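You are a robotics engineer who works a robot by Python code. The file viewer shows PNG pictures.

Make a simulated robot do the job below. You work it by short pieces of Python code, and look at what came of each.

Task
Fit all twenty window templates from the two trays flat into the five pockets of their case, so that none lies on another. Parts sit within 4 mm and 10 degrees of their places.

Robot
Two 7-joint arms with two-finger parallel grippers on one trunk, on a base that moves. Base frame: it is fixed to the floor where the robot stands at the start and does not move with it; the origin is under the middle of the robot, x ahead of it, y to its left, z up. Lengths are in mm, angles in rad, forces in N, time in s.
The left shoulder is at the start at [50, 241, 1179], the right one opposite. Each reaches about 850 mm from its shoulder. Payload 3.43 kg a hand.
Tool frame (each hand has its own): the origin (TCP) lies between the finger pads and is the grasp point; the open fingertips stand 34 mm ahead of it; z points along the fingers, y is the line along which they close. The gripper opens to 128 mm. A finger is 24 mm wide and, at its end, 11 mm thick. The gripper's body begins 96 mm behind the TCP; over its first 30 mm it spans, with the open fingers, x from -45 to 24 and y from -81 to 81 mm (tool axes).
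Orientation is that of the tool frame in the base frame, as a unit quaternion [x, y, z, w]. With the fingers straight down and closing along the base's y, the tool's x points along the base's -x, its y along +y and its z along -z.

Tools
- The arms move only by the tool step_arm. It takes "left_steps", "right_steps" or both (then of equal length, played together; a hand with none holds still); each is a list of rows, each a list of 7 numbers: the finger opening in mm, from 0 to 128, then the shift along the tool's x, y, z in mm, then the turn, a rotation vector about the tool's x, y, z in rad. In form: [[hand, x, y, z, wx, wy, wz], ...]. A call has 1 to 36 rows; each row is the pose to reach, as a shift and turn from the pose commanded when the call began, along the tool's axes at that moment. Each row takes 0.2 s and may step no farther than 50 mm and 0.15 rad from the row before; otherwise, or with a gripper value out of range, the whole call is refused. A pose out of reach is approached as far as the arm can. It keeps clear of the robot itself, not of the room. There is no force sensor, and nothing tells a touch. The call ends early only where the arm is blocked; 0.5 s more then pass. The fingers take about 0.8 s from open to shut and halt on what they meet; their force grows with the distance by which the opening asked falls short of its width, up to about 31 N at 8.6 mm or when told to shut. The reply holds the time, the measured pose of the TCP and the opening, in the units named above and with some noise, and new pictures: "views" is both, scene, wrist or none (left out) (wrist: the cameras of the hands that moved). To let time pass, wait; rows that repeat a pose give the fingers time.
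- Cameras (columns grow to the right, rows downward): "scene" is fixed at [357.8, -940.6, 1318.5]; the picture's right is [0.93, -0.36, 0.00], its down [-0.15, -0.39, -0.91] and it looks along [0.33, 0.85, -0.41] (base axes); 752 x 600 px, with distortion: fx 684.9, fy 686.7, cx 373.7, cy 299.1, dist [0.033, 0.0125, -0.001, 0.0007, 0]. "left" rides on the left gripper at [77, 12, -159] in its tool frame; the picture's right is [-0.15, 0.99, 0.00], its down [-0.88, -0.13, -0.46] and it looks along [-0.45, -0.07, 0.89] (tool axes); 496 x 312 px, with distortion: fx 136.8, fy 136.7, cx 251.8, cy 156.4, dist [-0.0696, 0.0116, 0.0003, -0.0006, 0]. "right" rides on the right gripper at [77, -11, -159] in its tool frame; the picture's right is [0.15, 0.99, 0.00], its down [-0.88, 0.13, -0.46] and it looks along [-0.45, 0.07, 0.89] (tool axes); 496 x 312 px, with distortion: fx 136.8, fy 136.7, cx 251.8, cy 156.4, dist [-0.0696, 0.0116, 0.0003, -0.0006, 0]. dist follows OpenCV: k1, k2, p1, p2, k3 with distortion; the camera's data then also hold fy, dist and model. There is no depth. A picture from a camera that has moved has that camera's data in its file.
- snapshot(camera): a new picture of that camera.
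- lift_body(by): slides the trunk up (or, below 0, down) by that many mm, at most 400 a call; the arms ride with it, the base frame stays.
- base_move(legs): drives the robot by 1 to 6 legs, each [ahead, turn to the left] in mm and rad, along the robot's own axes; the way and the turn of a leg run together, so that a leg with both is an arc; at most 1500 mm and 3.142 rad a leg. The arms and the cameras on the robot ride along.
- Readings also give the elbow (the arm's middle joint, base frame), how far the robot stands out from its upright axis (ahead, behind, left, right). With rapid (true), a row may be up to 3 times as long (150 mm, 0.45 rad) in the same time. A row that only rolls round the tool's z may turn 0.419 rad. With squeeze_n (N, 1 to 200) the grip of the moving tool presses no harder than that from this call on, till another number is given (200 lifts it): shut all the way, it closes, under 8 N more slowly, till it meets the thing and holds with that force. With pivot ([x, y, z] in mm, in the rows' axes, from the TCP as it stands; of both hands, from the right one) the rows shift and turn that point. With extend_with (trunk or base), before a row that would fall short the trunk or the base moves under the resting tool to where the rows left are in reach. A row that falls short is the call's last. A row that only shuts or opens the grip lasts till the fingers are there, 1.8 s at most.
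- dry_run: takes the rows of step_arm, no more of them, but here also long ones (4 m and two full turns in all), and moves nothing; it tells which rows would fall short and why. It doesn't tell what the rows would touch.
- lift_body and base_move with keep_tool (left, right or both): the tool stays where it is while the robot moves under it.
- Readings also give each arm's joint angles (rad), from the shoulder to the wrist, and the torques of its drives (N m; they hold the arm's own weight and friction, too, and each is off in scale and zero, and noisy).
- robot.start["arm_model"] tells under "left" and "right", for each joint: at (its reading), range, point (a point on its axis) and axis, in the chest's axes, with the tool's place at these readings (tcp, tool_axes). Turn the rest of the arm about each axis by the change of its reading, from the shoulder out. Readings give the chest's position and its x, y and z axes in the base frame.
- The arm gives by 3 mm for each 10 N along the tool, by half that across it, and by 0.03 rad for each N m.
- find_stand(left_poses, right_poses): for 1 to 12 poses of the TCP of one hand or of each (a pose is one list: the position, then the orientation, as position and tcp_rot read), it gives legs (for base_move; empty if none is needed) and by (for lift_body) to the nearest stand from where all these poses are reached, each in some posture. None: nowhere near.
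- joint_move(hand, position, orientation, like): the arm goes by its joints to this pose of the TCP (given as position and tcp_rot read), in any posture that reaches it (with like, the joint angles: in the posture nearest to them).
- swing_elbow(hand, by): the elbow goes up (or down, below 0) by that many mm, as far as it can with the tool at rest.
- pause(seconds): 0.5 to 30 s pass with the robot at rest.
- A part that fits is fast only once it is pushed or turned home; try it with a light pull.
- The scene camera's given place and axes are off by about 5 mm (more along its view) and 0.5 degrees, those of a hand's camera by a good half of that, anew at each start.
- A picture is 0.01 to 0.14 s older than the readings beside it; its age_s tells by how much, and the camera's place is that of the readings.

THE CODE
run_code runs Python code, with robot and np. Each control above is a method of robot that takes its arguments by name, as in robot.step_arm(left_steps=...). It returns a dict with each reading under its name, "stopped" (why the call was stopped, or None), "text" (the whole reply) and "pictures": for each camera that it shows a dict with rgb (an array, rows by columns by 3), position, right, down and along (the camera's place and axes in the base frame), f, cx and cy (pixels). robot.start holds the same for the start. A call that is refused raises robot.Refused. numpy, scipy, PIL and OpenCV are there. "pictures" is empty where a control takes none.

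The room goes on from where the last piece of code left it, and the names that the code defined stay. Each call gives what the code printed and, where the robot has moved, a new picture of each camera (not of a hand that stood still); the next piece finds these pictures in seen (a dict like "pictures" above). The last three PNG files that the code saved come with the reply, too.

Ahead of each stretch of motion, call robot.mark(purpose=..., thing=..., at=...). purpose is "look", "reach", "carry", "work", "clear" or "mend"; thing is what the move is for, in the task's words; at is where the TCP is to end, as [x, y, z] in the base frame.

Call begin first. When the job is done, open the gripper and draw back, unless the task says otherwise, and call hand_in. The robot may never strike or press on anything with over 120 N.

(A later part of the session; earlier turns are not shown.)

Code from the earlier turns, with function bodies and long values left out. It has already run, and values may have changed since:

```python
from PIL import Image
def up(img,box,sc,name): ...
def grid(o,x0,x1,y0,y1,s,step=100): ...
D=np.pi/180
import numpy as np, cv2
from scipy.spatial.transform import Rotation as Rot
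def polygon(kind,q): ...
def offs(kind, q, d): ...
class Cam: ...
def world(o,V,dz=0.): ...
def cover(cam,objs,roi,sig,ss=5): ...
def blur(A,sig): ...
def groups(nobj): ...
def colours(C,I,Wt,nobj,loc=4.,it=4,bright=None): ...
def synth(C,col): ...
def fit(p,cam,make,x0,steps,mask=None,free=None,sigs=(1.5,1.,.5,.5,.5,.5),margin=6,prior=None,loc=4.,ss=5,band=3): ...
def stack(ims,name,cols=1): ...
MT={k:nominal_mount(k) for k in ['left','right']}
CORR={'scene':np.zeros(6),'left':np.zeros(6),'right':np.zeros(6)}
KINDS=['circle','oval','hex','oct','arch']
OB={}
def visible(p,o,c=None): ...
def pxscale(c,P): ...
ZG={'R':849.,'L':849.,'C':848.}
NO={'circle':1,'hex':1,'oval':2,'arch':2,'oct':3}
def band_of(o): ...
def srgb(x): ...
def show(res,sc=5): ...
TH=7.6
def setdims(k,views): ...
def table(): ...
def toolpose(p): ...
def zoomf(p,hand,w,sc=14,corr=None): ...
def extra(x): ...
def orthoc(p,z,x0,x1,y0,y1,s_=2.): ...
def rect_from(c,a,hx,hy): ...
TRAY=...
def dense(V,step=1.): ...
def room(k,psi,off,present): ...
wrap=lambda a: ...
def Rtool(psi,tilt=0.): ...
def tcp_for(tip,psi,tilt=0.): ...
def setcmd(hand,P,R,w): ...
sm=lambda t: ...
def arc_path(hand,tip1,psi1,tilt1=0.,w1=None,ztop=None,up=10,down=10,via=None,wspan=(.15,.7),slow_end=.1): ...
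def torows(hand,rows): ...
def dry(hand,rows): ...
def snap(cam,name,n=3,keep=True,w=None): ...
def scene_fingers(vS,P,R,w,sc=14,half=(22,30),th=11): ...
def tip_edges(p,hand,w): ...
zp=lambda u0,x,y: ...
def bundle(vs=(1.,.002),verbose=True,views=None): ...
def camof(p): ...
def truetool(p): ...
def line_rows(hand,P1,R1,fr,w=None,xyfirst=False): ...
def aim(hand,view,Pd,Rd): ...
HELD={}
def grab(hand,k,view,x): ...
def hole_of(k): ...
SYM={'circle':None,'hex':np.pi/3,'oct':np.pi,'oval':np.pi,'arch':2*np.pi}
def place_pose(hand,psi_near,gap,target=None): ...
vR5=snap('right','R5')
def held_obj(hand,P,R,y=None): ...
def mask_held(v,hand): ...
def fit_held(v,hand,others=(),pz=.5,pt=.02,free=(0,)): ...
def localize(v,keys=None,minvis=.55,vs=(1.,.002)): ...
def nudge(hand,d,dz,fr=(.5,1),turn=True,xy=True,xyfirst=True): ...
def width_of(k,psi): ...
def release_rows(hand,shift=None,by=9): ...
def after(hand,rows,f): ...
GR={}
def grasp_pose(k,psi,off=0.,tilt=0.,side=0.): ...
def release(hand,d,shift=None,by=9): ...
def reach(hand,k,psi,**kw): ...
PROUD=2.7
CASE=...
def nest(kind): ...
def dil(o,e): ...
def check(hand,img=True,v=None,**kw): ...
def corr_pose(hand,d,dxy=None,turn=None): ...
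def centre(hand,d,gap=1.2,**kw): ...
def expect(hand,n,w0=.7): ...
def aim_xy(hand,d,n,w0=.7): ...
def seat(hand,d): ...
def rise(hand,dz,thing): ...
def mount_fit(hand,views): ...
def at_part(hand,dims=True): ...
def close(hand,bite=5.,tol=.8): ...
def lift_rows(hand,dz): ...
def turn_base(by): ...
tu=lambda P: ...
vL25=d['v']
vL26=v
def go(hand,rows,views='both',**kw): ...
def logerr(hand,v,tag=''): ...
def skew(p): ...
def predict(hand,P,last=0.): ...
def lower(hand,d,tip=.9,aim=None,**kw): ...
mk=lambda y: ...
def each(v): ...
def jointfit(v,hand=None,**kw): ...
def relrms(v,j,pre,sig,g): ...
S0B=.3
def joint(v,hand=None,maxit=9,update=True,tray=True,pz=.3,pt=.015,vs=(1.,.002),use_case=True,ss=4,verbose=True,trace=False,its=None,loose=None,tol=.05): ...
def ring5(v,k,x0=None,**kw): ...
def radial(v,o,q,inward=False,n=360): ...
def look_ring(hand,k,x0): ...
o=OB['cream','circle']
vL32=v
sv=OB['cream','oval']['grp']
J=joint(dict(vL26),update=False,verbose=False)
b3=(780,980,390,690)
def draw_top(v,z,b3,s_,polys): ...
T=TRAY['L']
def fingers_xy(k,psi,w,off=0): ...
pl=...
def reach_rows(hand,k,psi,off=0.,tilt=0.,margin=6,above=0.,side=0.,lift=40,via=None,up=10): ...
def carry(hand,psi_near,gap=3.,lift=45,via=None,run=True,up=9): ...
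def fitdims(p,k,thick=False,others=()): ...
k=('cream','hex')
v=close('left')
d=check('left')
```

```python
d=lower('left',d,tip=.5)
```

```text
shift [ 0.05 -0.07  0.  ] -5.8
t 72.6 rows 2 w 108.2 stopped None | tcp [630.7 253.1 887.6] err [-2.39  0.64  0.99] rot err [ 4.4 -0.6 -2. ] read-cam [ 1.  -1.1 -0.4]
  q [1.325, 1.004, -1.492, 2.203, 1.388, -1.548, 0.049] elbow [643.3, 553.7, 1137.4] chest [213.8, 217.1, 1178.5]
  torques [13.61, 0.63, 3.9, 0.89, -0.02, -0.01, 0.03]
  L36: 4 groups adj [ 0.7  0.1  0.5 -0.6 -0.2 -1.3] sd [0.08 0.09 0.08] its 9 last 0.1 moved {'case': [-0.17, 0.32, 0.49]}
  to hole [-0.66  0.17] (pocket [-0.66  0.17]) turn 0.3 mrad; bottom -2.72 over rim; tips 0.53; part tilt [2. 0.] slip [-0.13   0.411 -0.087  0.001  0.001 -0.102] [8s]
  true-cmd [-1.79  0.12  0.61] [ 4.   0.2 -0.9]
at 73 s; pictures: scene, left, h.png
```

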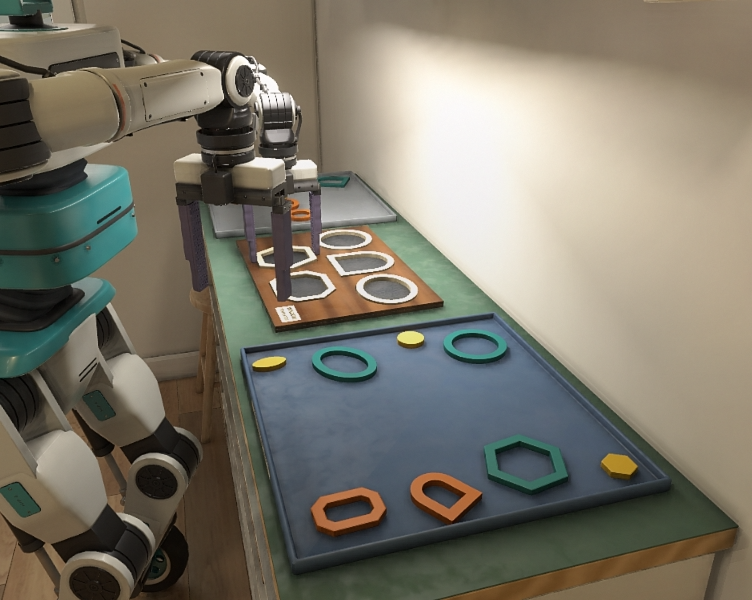

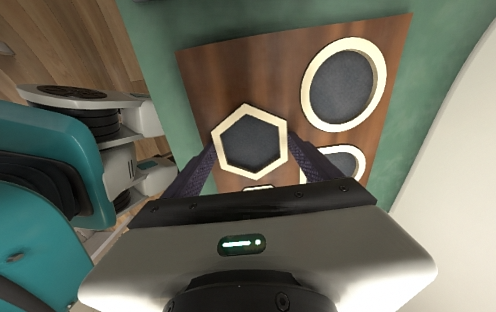

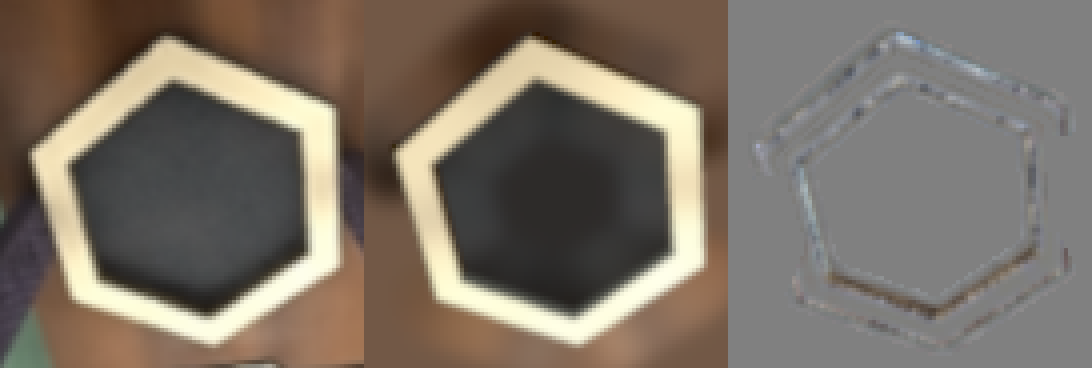

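```python
def scene_case(name='a.png'): up(robot.snapshot(camera='scene')['pictures']['scene']['rgb'],(235,215,450,335),7,name)
release('left',d,by=8)
k=('teal','oct'); v=reach('left',k,OB[k]['a']-np.pi); scene_case()
```

```text
t 73.4 rows 1 w 116.2 stopped None
  q [1.323, 1.004, -1.492, 2.204, 1.388, -1.548, 0.051] elbow [643.3, 553.7, 1137.4] chest [213.7, 217.1, 1178.5]
  torques [13.38, 1.46, 3.82, 0.93, 0.05, -0.08, 0.05]
t 77.1 rows 17 w 88.3 stopped None | tcp [757.  748.4 882.8] err [-3.01  0.35  0.65] rot err [1.7 1.5 5.5] read-cam [ 0.6 -1.9  2.5]
  q [1.292, 1.782, -1.578, 1.246, 1.716, -1.326, -2.025] elbow [469.2, 702.5, 1191.3] chest [213.8, 217.1, 1178.3]
  torques [3.08, 4.32, 3.87, -0.82, -0.08, 0.03, 0.05]
  L37: 3 groups adj [ 0.5  2.4  0.6  3.   1.8 -1.9] sd [0.2  0.21 0.14] its 9 last 0.29 moved {('yellow', 'oct'): [0.89, 0.12, 3.29], ('teal', 'oct'): [0.12, -0.37, 8.25], ('teal', 'arch'): [-0.4, 0.24, 9.97]}
  true-cmd [-3.22 -1.75  0.95] [ 3.9 -0.7  8. ]
  size [47.63 38.01 20.04] 11.67 -> [47.53 37.45 20.25] 10.53 at [0.08 0.17]
  to grasp (tool axes) [ 1.7   0.07 -0.61] rot [-3.9  0.7 -8. ]
at 77 s; pictures: scene, left, g.png, a.png
```

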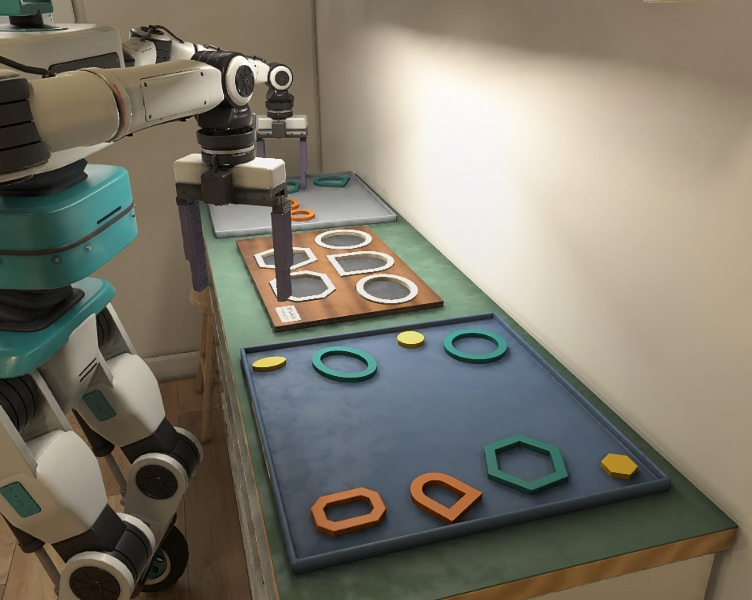

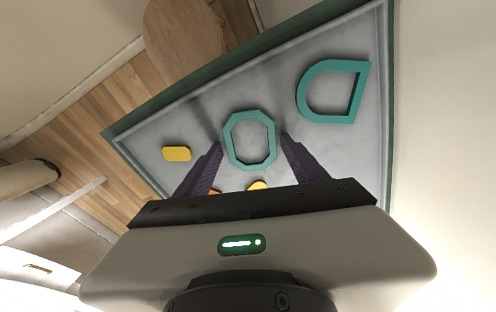

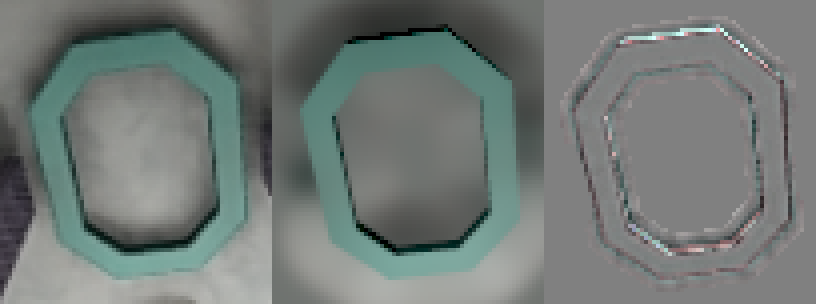

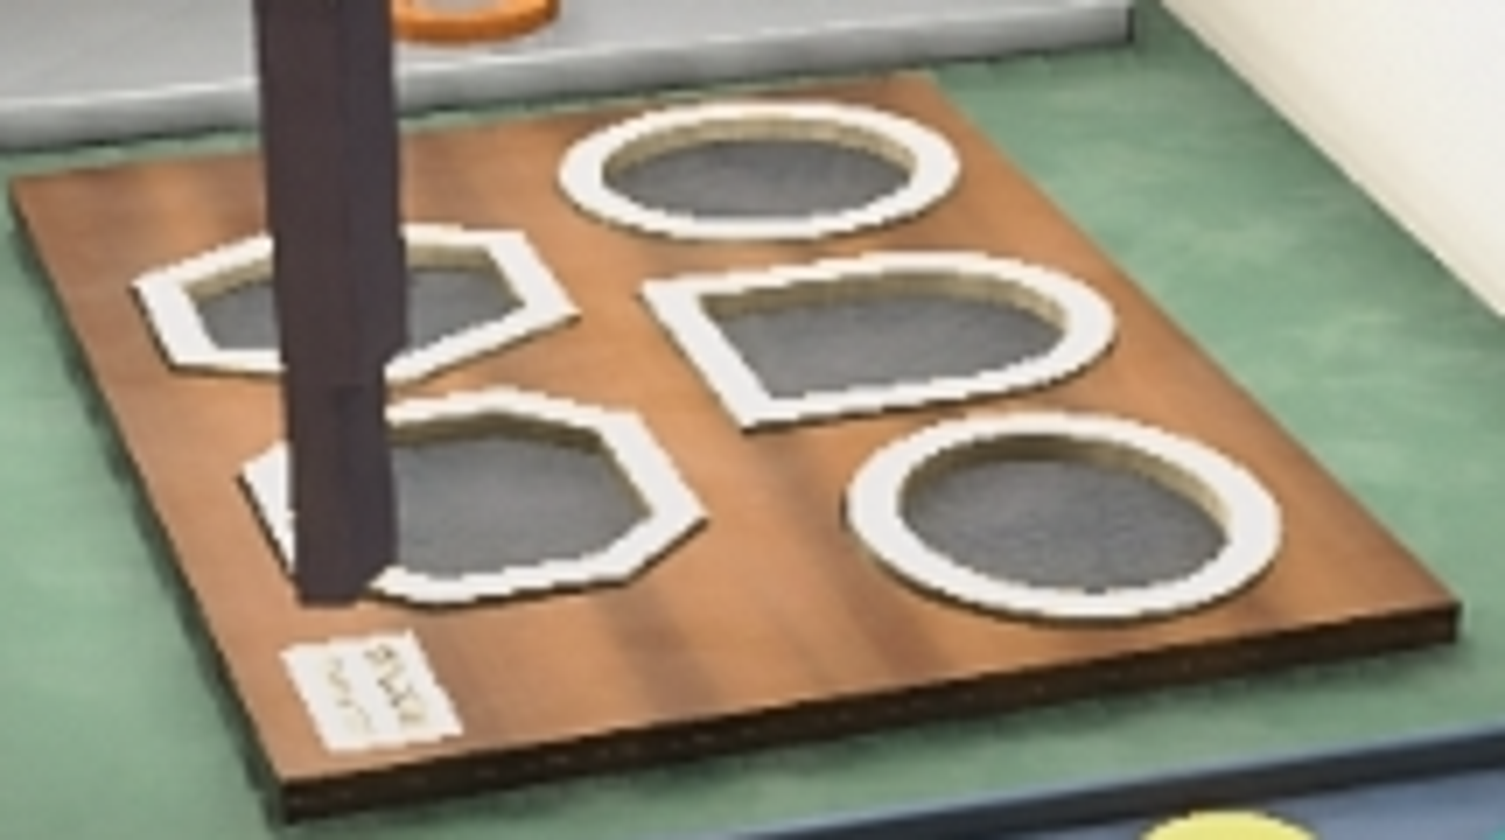

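```python
v=close('left')
carry('left',-93*D,gap=3.); d=check('left',pz=.7)
```

```text
t 77.9 rows 1 w 75.7 stopped None | tcp [756.9 748.3 882.8] err [-3.07  0.32  0.61] rot err [2.1 1.2 5.4] read-cam [ 0.6 -1.8  2.4]
  q [1.292, 1.782, -1.578, 1.248, 1.716, -1.325, -2.025] elbow [469.2, 702.5, 1191.3] chest [213.8, 217.1, 1178.3]
  torques [3.89, 3.57, 3.93, -1.15, 0.01, -0.1, 0.04]
  L38: 3 groups adj [ 0.6  1.7  1.1 -1.   2.4  0.8] sd [0.18 0.19 0.13] its 9 last 0.17 moved {('yellow', 'oct'): [0.25, 0.22, 13.25], ('teal', 'oct'): [0.4, -0.16, -4.86]}
  true-cmd [-3.29 -2.05  0.52] [ 0.  -0.5  5.7]
in hand [ 2.26  0.33 29.26] tips below top 4.74
  width 75.7 read 75.7 part moved [0.39 0.13]
t 82.0 rows 19 w 75.7 stopped None | tcp [623.8 107.8 895.5] err [-1.72  0.54  0.33] rot err [ 5.2  1.9 -1.3] read-cam [-0.1 -1.  -0.8]
  q [1.372, 0.504, -1.487, 1.847, 1.403, -1.609, 0.188] elbow [675.3, 400.9, 1123.4] chest [213.8, 217.1, 1178.1]
  torques [18.7, 0.15, 4.27, 1.04, -0.03, -0.03, 0.07]
  L39: 5 groups adj [ 0.3  0.5  0.6 -0.7 -0.3  1.1] sd [0.07 0.06 0.06] its 9 last 0.09 moved {('cream', 'oval'): [0.28, 0.49, -3.67], ('cream', 'oct'): [0.09, 0.37, -2.93], ('cream', 'arch'): [0.51, -0.62, -5.17]}
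  to hole [0.23 0.31] (pocket [-0.    0.34]) turn 0.9 mrad; bottom 3.70 over rim; tips 5.85; part tilt [1. 2.] slip [ 0.249 -0.028 -0.568 -0.001 -0.003 -0.134] [18s]
  true-cmd [-1.67 -0.29  0.06] [ 4.5  1.8 -2.4]
at 82 s; pictures: scene, left, h.png
```

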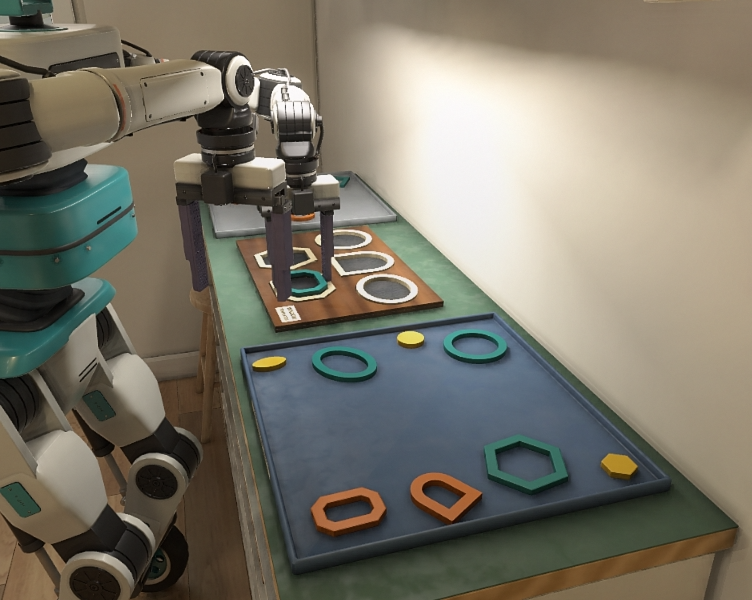

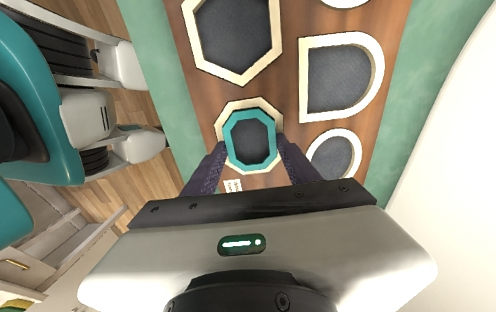

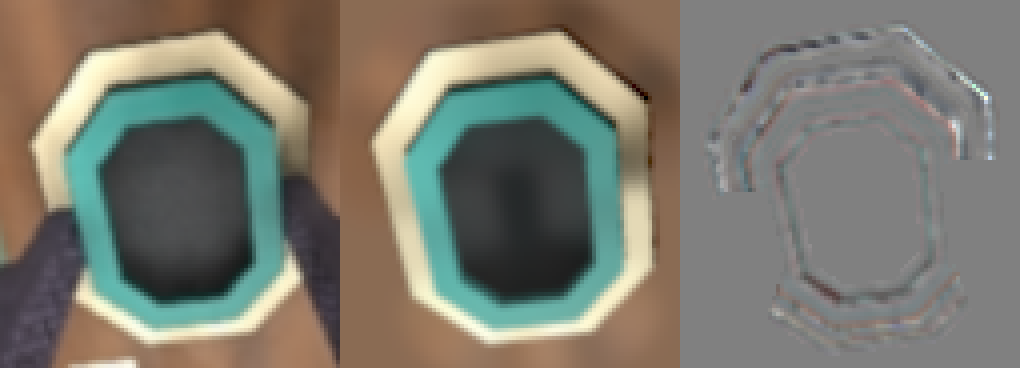

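```python
def commit(hand,d):
    H=HELD[hand]; y=d['J']['y']; H['p']=H['p']+y[:3]*[1,1,.7]
    H['R']=Rot.from_rotvec([0,y[4],0]).as_matrix()@H['R']@Rot.from_euler('z',y[3]).as_matrix()
commit('left',d); d=lower('left',d,tip=.3)
```

```text
shift [0.21 0.18 0.  ] -5.51
t 82.7 rows 2 w 75.7 stopped None | tcp [624.4 107.8 888.8] err [-1.36  0.37 -0.9 ] rot err [ 6.6 -0.5 -1.6] read-cam [ 0.3 -0.3  0.6]
  q [1.363, 0.508, -1.494, 1.841, 1.393, -1.6, 0.183] elbow [670.8, 406.1, 1120.6] chest [213.8, 217.0, 1178.1]
  torques [18.11, 0.2, 4.26, 0.85, -0.04, -0.03, 0.04]
  L40: 5 groups adj [ 0.5  0.5 -0.6 -0.8 -0.1  0.8] sd [0.06 0.06 0.05] its 9 last 0.07 moved {}
  to hole [-0.84 -0.08] (pocket [-1.04 -0.06]) turn 0.3 mrad; bottom -2.14 over rim; tips 0.25; part tilt [3. 0.] slip [-0.132 -0.013  0.016  0.002  0.001 -0.206] [19s]
  true-cmd [-0.9   0.02 -0.09] [ 5.7 -0.7 -2.4]
at 83 s; pictures: scene, left, h.png
```

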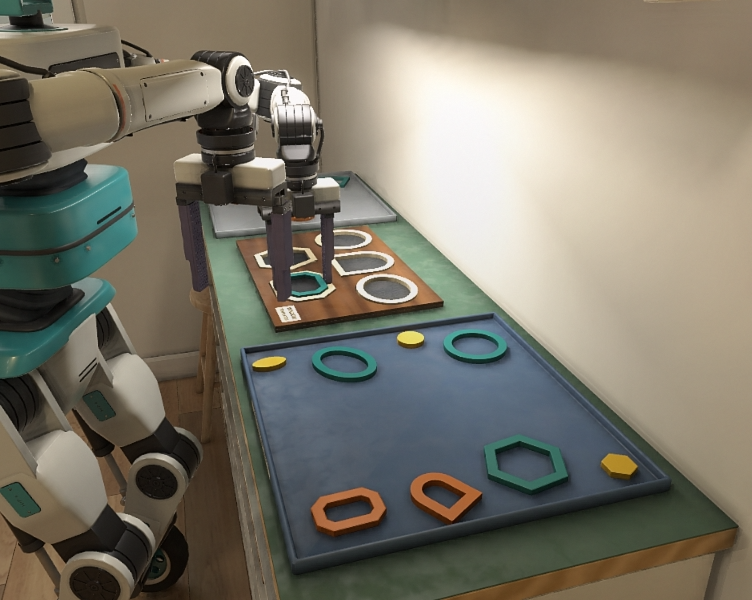

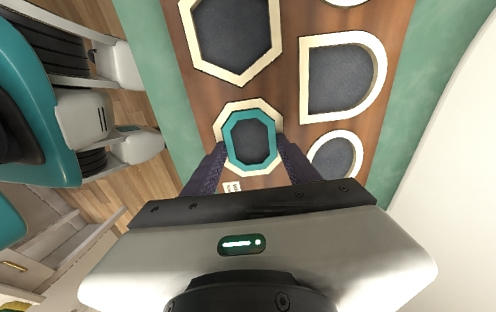

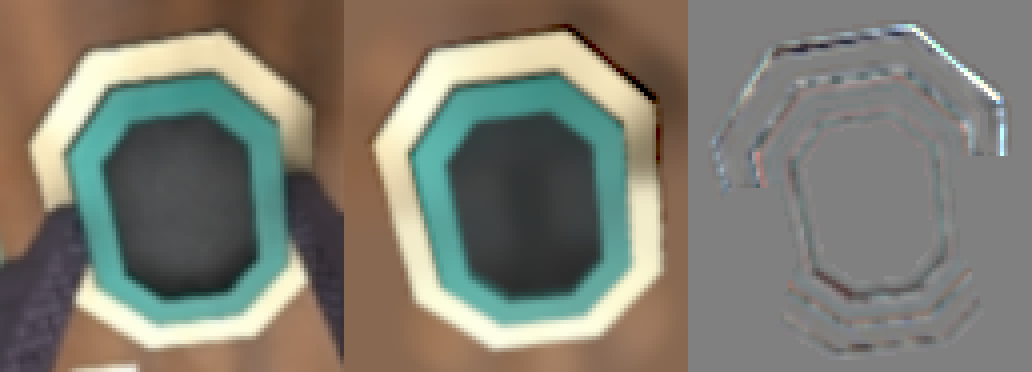

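```python
release('left',d,shift=np.array([-.7,0,0]),by=8)
k=('teal','arch'); psi=OB[k]['a']-np.pi/2; print(room(k,psi,4,[j for j in OB if OB[j]['grp']=='L']))
DEPTH=4.3
v=reach('left',k,psi,tilt=8*D,off=4,margin=5); scene_case()
```

```text
t 83.6 rows 2 w 83.8 stopped None
  q [1.363, 0.508, -1.494, 1.848, 1.391, -1.6, 0.188] elbow [670.8, 406.1, 1120.6] chest [213.8, 217.1, 1178.1]
  torques [18.27, 0.02, 4.33, 0.71, 0.08, -0.11, 0.02]
(np.float64(90.55605420360541), np.float64(83.7003013303088), np.float64(23.821705384035454))
t 88.9 rows 25 w 100.6 stopped None | tcp [884.7 759.4 884.2] err [-1.02  1.67  0.85] rot err [ 2.1  0.5 -2. ] read-cam [-1.9 -1.   0.2]
  q [1.276, 1.307, -1.396, 0.564, 1.522, -1.349, 0.787] elbow [586.9, 627.4, 1153.5] chest [213.3, 216.5, 1181.8]
  torques [10.24, 4.68, 2.03, -0.33, -0.1, 0.12, 0.09]
  L41: 2 groups adj [ 0.5 -0.5 -0.2  1.5  3.4 -3.2] sd [0.34 0.3  0.34] its 9 last 0.33 moved {('yellow', 'oct'): [0.24, 0.61, -1.58], ('teal', 'arch'): [-0.33, -0.51, 0.29]}
  true-cmd [-2.38  1.71  0.61] [1.6 2.2 2.6]
  size [45.28 39.31] 12.31 -> [46.86 41.16] 13.47 at [1.   1.31]
  to grasp (tool axes) [ 2.72 -0.57 -0.78] rot [-1.6 -2.2 -2.6]
at 89 s; pictures: scene, left, g.png, a.png
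```

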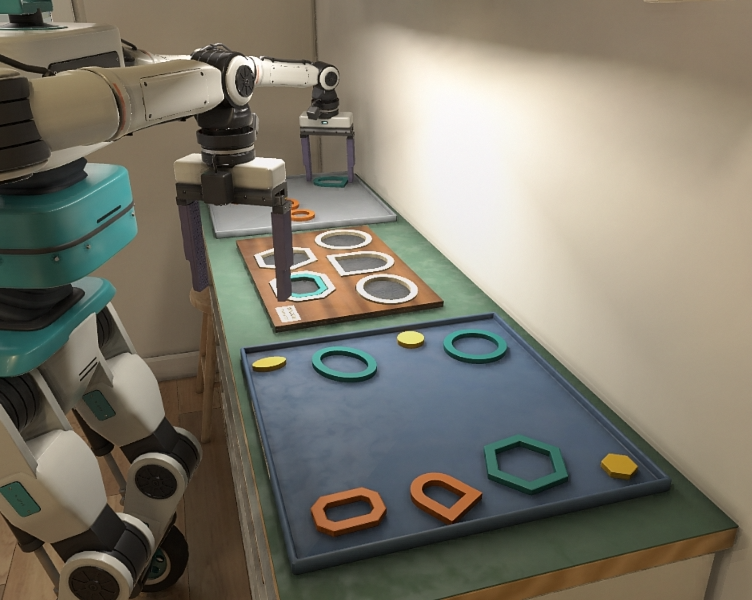

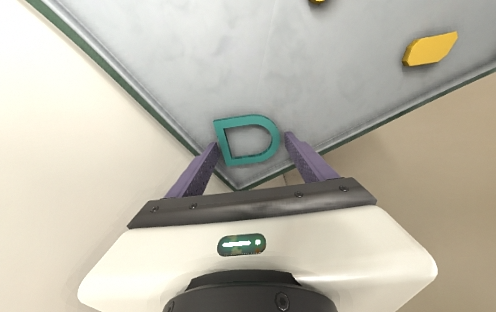

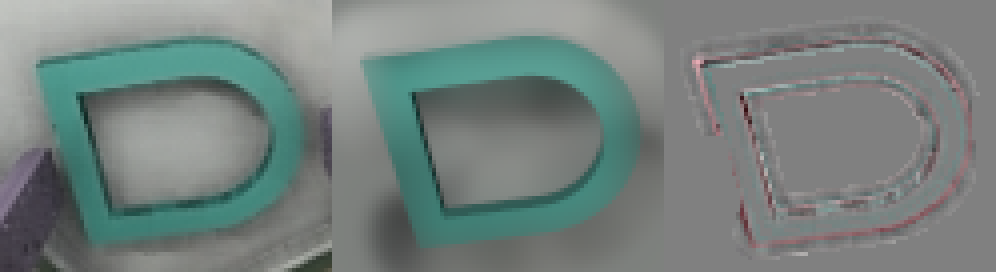

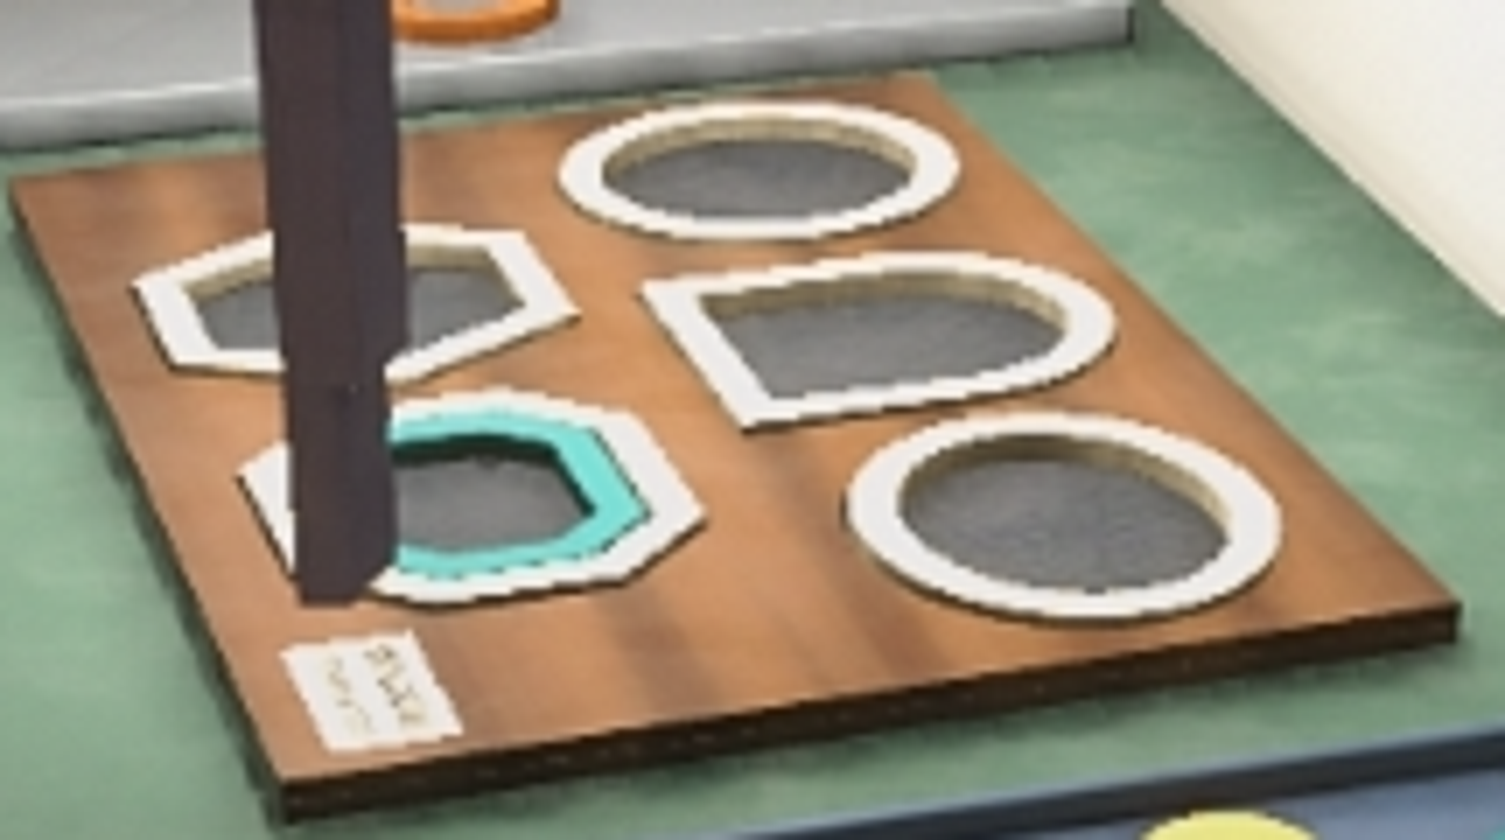

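```python
o=OB[k]; o['out']=[45.05,39.0]; o['inn']=offs('arch',o['out'],11.2); GR['left']['e']=np.zeros(3)
v=close('left')
print(HELD['left']['R'].round(3))
r_=carry('left',-93*D,gap=3.5)
if r_: d=check('left',pz=.8,pt=.03)
```

```text
t 89.7 rows 1 w 89.6 stopped None | tcp [884.6 759.3 884.1] err [-1.08  1.61  0.79] rot err [ 2.4  0.2 -2. ] read-cam [-1.8 -0.9  0.3]
  q [1.276, 1.309, -1.396, 0.565, 1.522, -1.349, 0.787] elbow [586.1, 628.4, 1155.0] chest [213.3, 216.5, 1181.8]
  torques [10.81, 4.47, 2.04, -0.27, -0.08, 0.04, 0.04]
  L42: 2 groups adj [ 0.2 -1.2  0.2  3.1  2.2  0.4] sd [0.38 0.33 0.32] its 9 last 0.38 moved {('yellow', 'oct'): [0.39, 0.06, 1.39], ('teal', 'arch'): [-0.97, -0.24, -2.01]}
  true-cmd [-2.39  0.96 -0.36] [ 1.2  3.7 -0.9]
in hand [ 5.16  0.6  29.1 ] tips below top 4.14
  width 90.1 read 89.6 part moved [-0.66  0.75]
[[-0.008  0.99  -0.138]
 [ 1.     0.009  0.004]
 [ 0.005 -0.138 -0.99 ]]
t 95.0 rows 24 w 89.7 stopped None | tcp [759.3 173.8 895.7] err [-2.13  2.15 -0.22] rot err [-1.2  2.4  2.6] read-cam [ 0.9 -2.7  1.2]
  q [1.342, 0.789, -1.415, 1.635, 1.454, -1.442, -0.307] elbow [662.5, 487.7, 1135.9] chest [213.6, 216.6, 1183.6]
  torques [18.89, 1.03, 4.57, 1.04, 0.13, 0.15, 0.01]
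  L43: 6 groups adj [ 0.4  0.6  0.4 -0.7  1.4 -2.1] sd [0.06 0.05 0.05] its 9 last 0.11 moved {('cream', 'circle'): [-0.25, 0.45, 0.0], ('cream', 'oval'): [-0.17, 0.39, 3.52], ('cream', 'hex'): [-0.25, 0.42, 2.34], ('teal', 'oct'): [-1.17, 0.41, 2.78], ('cream', 'arch'): [0.72, -0.14, 0.22], 'case': [-0.71, 0.13, 0.18]}
  to hole [ 1.07 -0.09] (pocket [-0.07  0.56]) turn -6.7 mrad; bottom 3.07 over rim; tips 5.26; part tilt [-6. 16.] slip [-0.765 -0.349  0.49   0.002  0.019  0.054] [16s]
  true-cmd [-1.61  1.23 -0.07] [-2.   2.7  5.1]
at 95 s; pictures: scene, left, h.png
```

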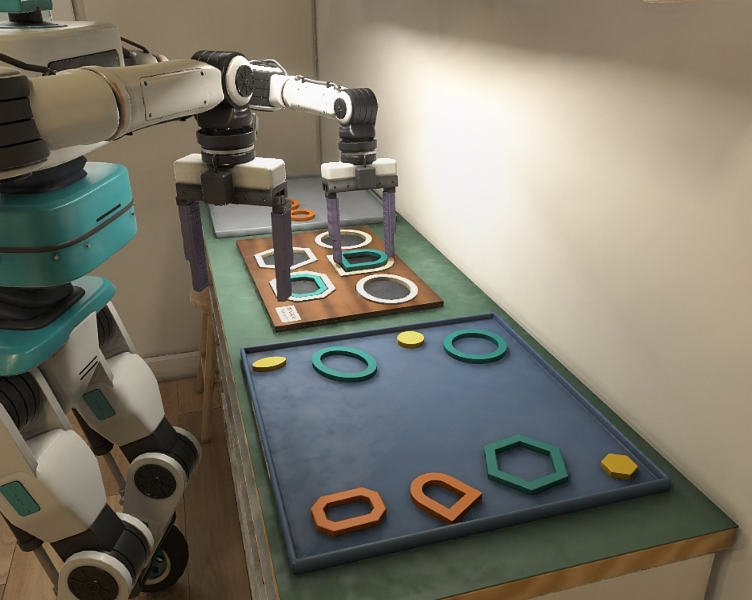

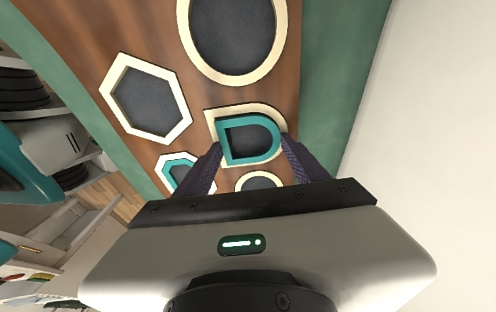

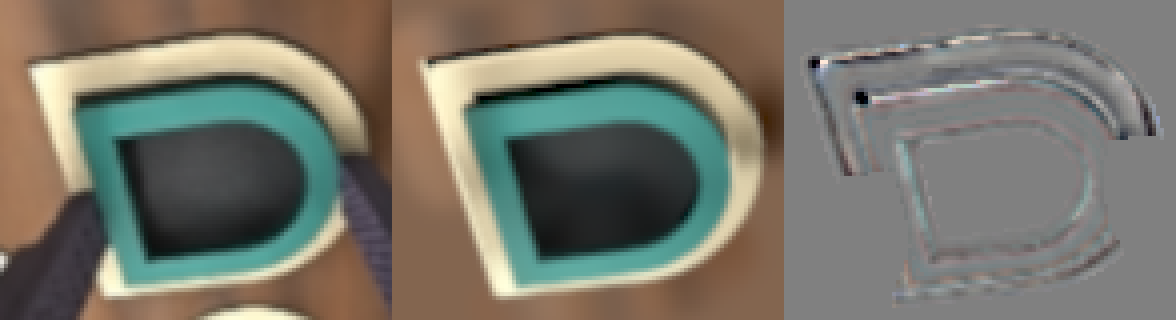

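```python
import types
code_j=None
def _patch():
    global joint
    old=joint
    def joint2(v,hand=None,**kw): return old(v,hand,**kw)
    return old
JOINT_SRC=r'''
def joint(v,hand=None,maxit=10,update=True,tray=True,pz=.3,pt=.015,vs=(1.,.002),use_case=True,ss=4,verbose=True,trace=False,its=None,loose=None,tol=.05):
    cam0=v['cam']; v.setdefault('adj',np.zeros(6)); hk=HELD[hand]['k'] if hand in HELD else None
    fm=v.get('fmask',v['mask']); img=v['rgb']; Hh,Ww=img.shape[:2]; mt=Cam(MT[cam0],CORR[cam0]) if cam0!='scene' else None
    istgt=lambda g:bool(hk) and g[0]==('P',hk[1]) and np.linalg.norm(truetool(v)[0][:2]-OB[g[0]]['p'][:2])<30
    G=[nest(kd) for kd in KINDS]+([[j] for j,o in OB.items() if o['grp']!='C' and not o.get('held')] if tray else [])
    G=[g for g in G if visible(v,OB[g[0]])>(.3 if g[0][0]=='P' else .6) or istgt(g)]; T=[istgt(g) for g in G]
    if use_case and np.linalg.norm(camof(v).C[:2]-CASE['p'][:2])<300: G.append(['case']); T.append(False)
    get=lambda j:CASE if j=='case' else OB[j]
    idx={}; n=12
    for g in G:
        for j in g:
            if not(j[0]=='P' and len(g)>1): idx[j]=n; n+=4
    x=np.zeros(n); x[:6]=v['adj']; pr=np.zeros(n); pr[:6]=[vs[0]]*3+[vs[1]]*3
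    pr[6:12]=[2,2,pz,.1 if hk and hk[1]!='circle' else 1e-4,pt,.25]; stp=np.zeros(n); stp[:6]=[.4,.4,.6,.002,.002,.004]
    rh=np.mean(OB[hk]['out'][:2]) if hk else 50; stp[6:12]=[.4,.4,1,.4/rh,1/rh,.3]
    for j,i in idx.items():
        o=get(j); pr[i:i+4]=[*o['sd'],.25]; rad=np.mean(o['out'][:2]); stp[i:i+4]=[.4,.4,.4/rad,.3]
        if loose and j in loose: pr[i:i+3]=[1.5,1.5,1.5/rad]
        if o['kind']=='circle': pr[i+2]=1e-4
    def build(g,x,tgt):
        c=Cam(v,CORR[cam0]+x[:6]); objs=[]
        for j in g:
            o=get(j)
            if j in idx: i=idx[j]; objs.append(dil(dict(o,p=o['p']+[x[i],x[i+1],0],a=o['a']+x[i+2]),x[i+3]))
            else: objs.append(o)
        if len(g)>1 and objs[-1].get('inn') is not None:
            o=objs[-1]; objs.append(dict(o,out=o['inn'],inn=None,p=o['p']-[0,0,TH],t=.01,layer=-1,proud=0))
        if tgt:
            Rt_=c.R.T@mt.R; objs.append(dil(held_obj(hand,c.C-Rt_@mt.C,Rt_,x[6:11]),x[11]))
        return c,objs
    out={}; k3=np.ones((3,3),np.uint8)
    for it in range(maxit):
        sig=(1.4,1.)[it] if it<2 else .75; Hs=np.diag(1/pr**2); gs=-x/pr**2; ex=np.sqrt(sig**2-S0B**2); Ib=blur(img,ex)
        for g,tgt in zip(G,T):
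            c,objs=build(g,x,tgt)
            uv=c.proj(np.vstack([world(o,polygon(o['kind'],o['out']),dz) for o in objs for dz in (0,-o['t'])]))
            a=np.maximum(np.floor(uv.min(0))-6,0).astype(int); b=np.minimum(np.ceil(uv.max(0))+6,[Ww,Hh]).astype(int)
            if g==['case'] and cam0!='scene': b[1]=min(b[1],215)
            roi=(a[0],a[1],b[0]-a[0],b[1]-a[1])
            if min(roi[2:])<8: continue
            sl=(slice(a[1],b[1]),slice(a[0],b[0])); I=Ib[sl]; C=cover(c,objs,roi,sig,ss); A=C@groups(len(objs)); E=np.zeros(I.shape[:2],np.uint8)
            for i in range(len(objs)):
                for m in (A[...,1+2*i],A[...,1+2*i]+A[...,2+2*i]): E|=cv2.morphologyEx((m>.5).astype(np.uint8),cv2.MORPH_GRADIENT,k3)
            nb=4 if it<2 else 3; W0=cv2.dilate(E,cv2.getStructuringElement(cv2.MORPH_ELLIPSE,(2*nb-1,2*nb-1))).astype(np.float32)
            W0*=1-cv2.dilate((fm if tgt else v['mask'])[sl].astype(np.uint8),k3)
            if g==['case']:   # leave out where the rings come near the case's edge in the picture
                for kd in KINDS:
                    o=OB['P',kd]; m=np.zeros(W0.shape,np.uint8)
                    cv2.fillPoly(m,[np.round(c.proj(world(o,polygon(kd,offs(kd,o['out'],-3)),1.))-a).astype(np.int32)],1); W0*=1-cv2.dilate(m,k3)
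            if cam0!='scene': yy,xx=np.mgrid[sl]; W0*=(np.hypot(xx-v['cx'],yy-v['cy'])<225)&(yy>1)
            if W0.sum()<30: continue
            Wt=W0
            for rep in range(2):
                col=colours(C,I,Wt,len(objs),4. if it>1 else 7.); r=I-synth(C,col); e=np.linalg.norm(r,axis=-1)
                Wt=(W0/(1+(e/max(3.5*np.median(e[W0>0]),40 if it<3 else 22))**2)).astype(np.float32)
            ps=list(range(6))+(list(range(6,12)) if tgt else [])+[idx[j]+q_ for j in g if j in idx for q_ in range(4)]
            ps=[q_ for q_ in ps if pr[q_]>2e-4]; sel=W0>0; J=[]; Cs=C[sel]; dv=np.stack([d_[sel] for d_ in col[1]],1)
            for q_ in ps:
                dx=np.zeros(n); dx[q_]=stp[q_]
                dC=(cover(*build(g,x+dx,tgt),roi,sig,ss)-cover(*build(g,x-dx,tgt),roi,sig,ss))[sel]/(2*stp[q_])
                J.append((dC@col[0]+np.einsum('nk,nkc->nc',dC[:,col[2]],dv)).ravel())
            J=np.array(J,float).T; X=Cs.astype(float); w1=Wt[sel][:,None]; J3=J.reshape(len(X),-1)
            Jp=(J3-.7*X@np.linalg.solve((X*w1).T@X+3*np.eye(X.shape[1]),(X*w1).T@J3)).reshape(J.shape)
            w=np.repeat(Wt[sel],3); rr=r[sel].ravel(); var=(w*rr*rr).sum()/w.sum()*(120 if g==['case'] else 60)
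            Hg=(J*w[:,None]).T@Jp/var; Hs[np.ix_(ps,ps)]+=(Hg+Hg.T)/2; gs[ps]+=(J*w[:,None]).T@rr/var
            out[g[0]]=dict(I=I,M=I-r,W=Wt)
        dx=np.linalg.solve(Hs,gs); x=x+dx; mx=np.abs(dx/stp*.4).max()
        if trace: print(it,(x[:6]*[1,1,1,1e3,1e3,1e3]).round(2),x[6:12].round(3),round(mx,3))
        if it>2 and mx<tol: break
    cov=np.linalg.inv(Hs); sd=np.sqrt(np.diag(cov)); v['adj']=x[:6].copy(); mv={}
    for j,i in idx.items():
        o=get(j)
        if np.abs(x[i:i+2]).max()>.3 or abs(x[i+2])>.008: mv[j]=(x[i:i+3]*[1,1,1e3]).round(2).tolist()
        if update and j!='case' and j[0]!='P':
            o['p']=o['p']+[x[i],x[i+1],0]; o['a']+=x[i+2]; o['sd']=np.maximum(sd[i:i+3],[.3,.3,.3/np.mean(o['out'][:2])])
    if verbose: print(f"  {v['name']}: {len(G)} groups adj",(x[:6]*[1,1,1,1e3,1e3,1e3]).round(1),'sd',sd[:3].round(2),'its',it+1,'last',round(mx,2),'moved',mv)
    return dict(x=x,y=x[6:12],out=out,idx=idx,sd=sd)
'''
exec(JOINT_SRC)
def nests():
    for kd in KINDS:
        pk=OB['P',kd]; sy=SYM[kd]
        print(kd,[(j[0],(OB[j]['p']-pk['p'])[:2].round(2).tolist(),None if sy is None else round(float(((OB[j]['a']-pk['a']+sy/2)%sy-sy/2)/D),1)) for j in nest(kd)[1:]])
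nests()
for kd in KINDS:
    o=OB['cream',kd]; o['p'][:2]=OB['P',kd]['p'][:2]; o['sd']=np.array([.7,.7,.01])
v=d['v']; v['adj']=np.zeros(6); d=check('left',v=v,pz=.8,pt=.03,trace=True); nests()
stack([show(d['J']['out']['P',kd],3) for kd in ('circle','hex') if ('P',kd) in d['J']['out']],'a.png')
```

```text
circle [('cream', [0.11, 0.41], None)]
oval [('cream', [0.97, 0.89], 0.2)]
hex [('cream', [0.14, 0.27], 0.1)]
oct [('cream', [-0.1, -0.05], 0.2), ('teal', [-0.83, 0.48], -0.1)]
arch [('cream', [1.14, -0.65], 0.1)]
0 [ 0.29  0.33  0.5  -0.44  0.12 -0.4 ] [-0.087 -0.084  0.513  0.005  0.007  0.255] 0.546
1 [ 0.55  0.5   0.71 -1.23 -0.15 -0.44] [-0.367 -0.163  0.591  0.006  0.016  0.234] 0.28
2 [ 0.65  0.65  0.74 -1.22 -0.13 -0.71] [-0.572 -0.3    0.542  0.004  0.015  0.135] 0.255
3 [ 0.78  0.76  0.77 -1.13 -0.5  -0.74] [-0.705 -0.336  0.639  0.005  0.016  0.098] 0.133
4 [ 0.81  0.8   0.77 -1.2  -0.5  -0.8 ] [-0.762 -0.366  0.606  0.004  0.017  0.08 ] 0.174
5 [ 0.88  0.78  0.81 -1.2  -0.65 -0.88] [-0.799 -0.372  0.549  0.004  0.018  0.062] 0.108
6 [ 0.92  0.79  0.84 -1.21 -0.74 -1.05] [-0.799 -0.377  0.527  0.004  0.018  0.052] 0.083
7 [ 0.95  0.75  0.83 -1.31 -0.86 -1.24] [-0.789 -0.391  0.49   0.004  0.018  0.051] 0.074
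8 [ 0.96  0.73  0.86 -1.28 -1.01 -1.35] [-0.803 -0.354  0.541  0.004  0.018  0.051] 0.194
9 [ 0.94  0.75  0.86 -1.08 -1.06 -1.42] [-0.801 -0.344  0.514  0.004  0.018  0.053] 0.146
  L43: 6 groups adj [ 0.9  0.8  0.9 -1.1 -1.1 -1.4] sd [0.05 0.05 0.05] its 10 last 0.15 moved {('cream', 'circle'): [0.31, -0.05, 0.0], ('cream', 'oval'): [0.66, 0.77, -0.37], ('cream', 'oct'): [-0.35, -0.2, -0.44], ('cream', 'arch'): [0.73, -0.55, 1.35], 'case': [-0.68, -0.0, -0.44]}
  to hole [0.71 0.52] (pocket [-0.02  1.07]) turn -5.6 mrad; bottom 2.76 over rim; tips 4.90; part tilt [-8. 15.] slip [-0.801 -0.344  0.514  0.004  0.018  0.053] [21s]
  true-cmd [-1.62  0.76 -0.36] [-2.   4.3  3.2]
circle [('cream', [0.31, -0.05], None)]
oval [('cream', [0.66, 0.77], 0.1)]
hex [('cream', [0.24, 0.04], -0.0)]
oct [('cream', [-0.35, -0.2], 0.2), ('teal', [-0.89, 0.36], -0.1)]
arch [('cream', [0.73, -0.55], 0.1)]
at 95 s; pictures: h.png, a.png
```

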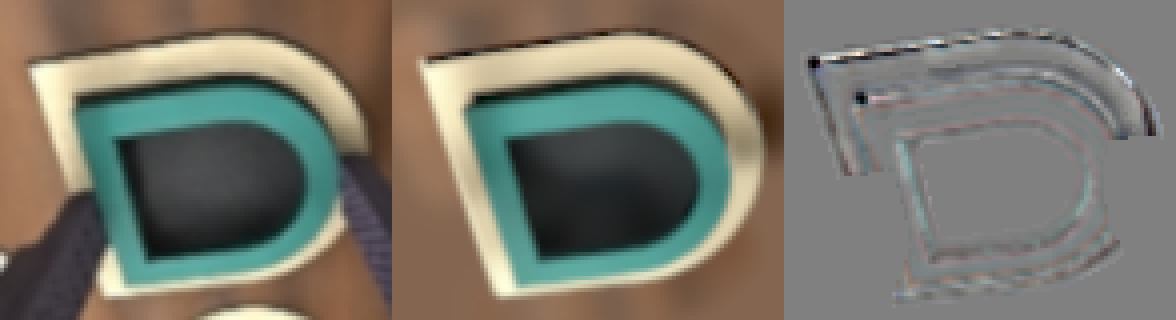

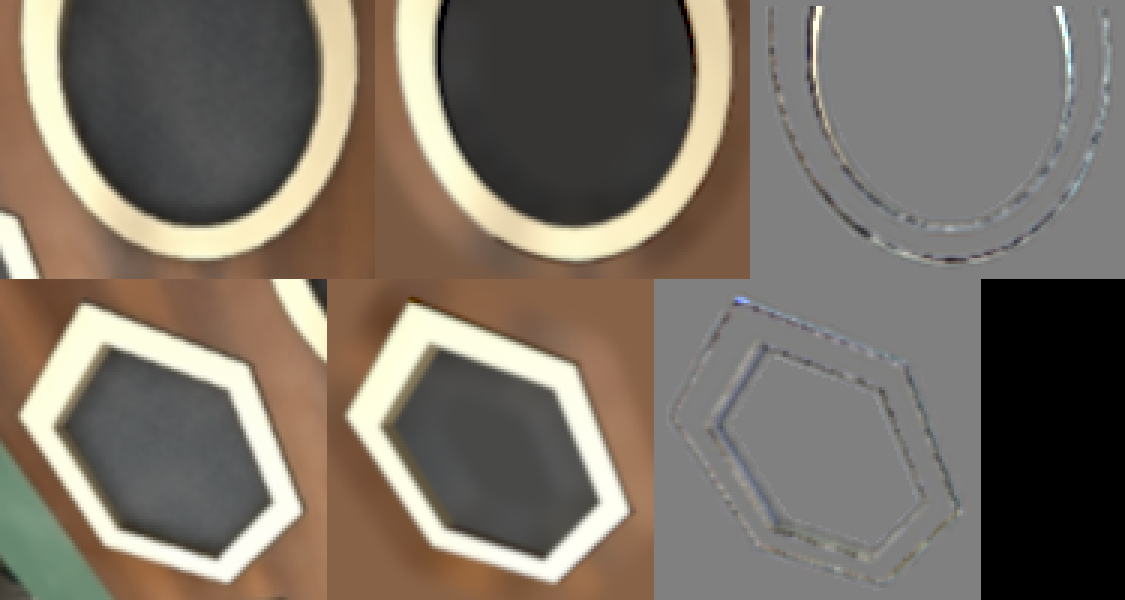

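```python
def finger_mask(vS,P,R,w):
    c=camof(vS); m=np.zeros(vS['mask'].shape,np.uint8); far=np.zeros_like(m)
    for sg in (-1,1):
        for (z0,z1,x1,y1) in [(-8,34.5,12.5,11),(-90,-3,15,18)]:
            X=np.array([P+R@[x,sg*(w/2+y),z] for x in (-x1,x1) for y in (0,y1) for z in (z0,z1)])
            cv2.fillConvexPoly(m,cv2.convexHull(np.round(c.proj(X)*16).astype(np.int32)),1,8,4)
    return cv2.dilate(m,np.ones((3,3),np.uint8))
def scene_check(hand,d,img='s.png'):
    k=HELD[hand]['k']; vS=snap('scene','s',n=5,keep=False); P,R=truetool(d['v']); m=vS['mask']|finger_mask(vS,P,R,d['v']['w']); js=nest(k[1]); ob=d['ob']
    def mk(y):
        objs=[dict(OB[j],p=OB[j]['p']+[y[0],y[1],0]) for j in js]; objs=[dil(o,y[4]) if not o.get('pocket') else o for o in objs]
        return objs+[dil(dict(ob,p=ob['p']+[y[0]+y[2],y[1]+y[3],0]),y[5])]
    r_=fit(vS,camof(vS),mk,np.zeros(6),[.5,1,.5,1,.4,.4],mask=m,prior=[1,1,2,2,.4,.4],sigs=(1,.7,.45,.45,.45,.45,.45))
    print('  scene: nest',r_['x'][:2].round(2),'to hole',(d['d']-r_['x'][2:4]).round(2),'sd',r_['sd'][2:4].round(2)); stack([show(r_,6)],img); return r_
r_=scene_check('left',d)
```

```text
scene: nest [-0.63  0.59] to hole [0.97 2.85] sd [0.09 0.1 ]
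at 95 s; pictures: s.png
```

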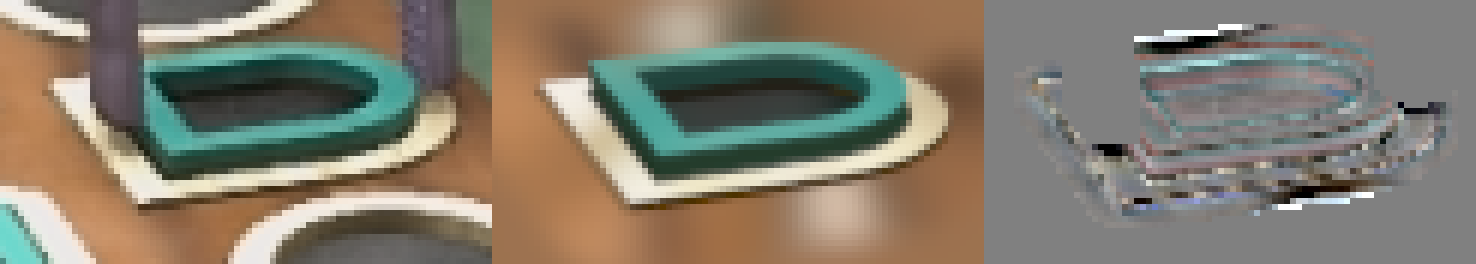

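```python
commit('left',d); P,R=truetool(d['v']); rayv=d['ob']['p']-camof(d['v']).C; rayv/=-rayv[2]
HELD['left']['p']=HELD['left']['p']+R.T@(rayv*.6)
d['d']=np.array([.5,.85]); d['gap']-=.6
d=lower('left',d,tip=.4,turn=True); r_=scene_check('left',d)
```

```text
shift [0.54 1.01 0.  ] -4.65
t 96.0 rows 3 w 89.7 stopped None | tcp [759.5 173.2 890.9] err [-2.42  0.59 -0.37] rot err [ 0.8  2.4 -0.6] read-cam [ 1.5 -2.2  1.4]
  q [1.333, 0.785, -1.419, 1.63, 1.449, -1.433, -0.319] elbow [661.6, 489.1, 1130.4] chest [213.7, 216.6, 1183.6]
  torques [18.77, 1.07, 4.46, 0.56, 0.05, 0.2, 0.03]
  L44: 6 groups adj [ 0.2  0.3 -0.  -2.3  1.1 -0.4] sd [0.05 0.05 0.05] its 10 last 0.06 moved {'case': [-0.67, 0.04, -0.33]}
  to hole [0.54 0.53] (pocket [0.06 1.01]) turn -0.2 mrad; bottom -1.93 over rim; tips 0.75; part tilt [-6.  6.] slip [ 0.098 -0.119 -0.011  0.004 -0.009  0.097] [25s]
  true-cmd [-2.14 -0.    0.04] [-1.6  2.1  0.4]
  scene: nest [-0.29  0.62] to hole [0.54 1.03] sd [0.13 0.12]
at 96 s; pictures: scene, left, h.png, s.png
```

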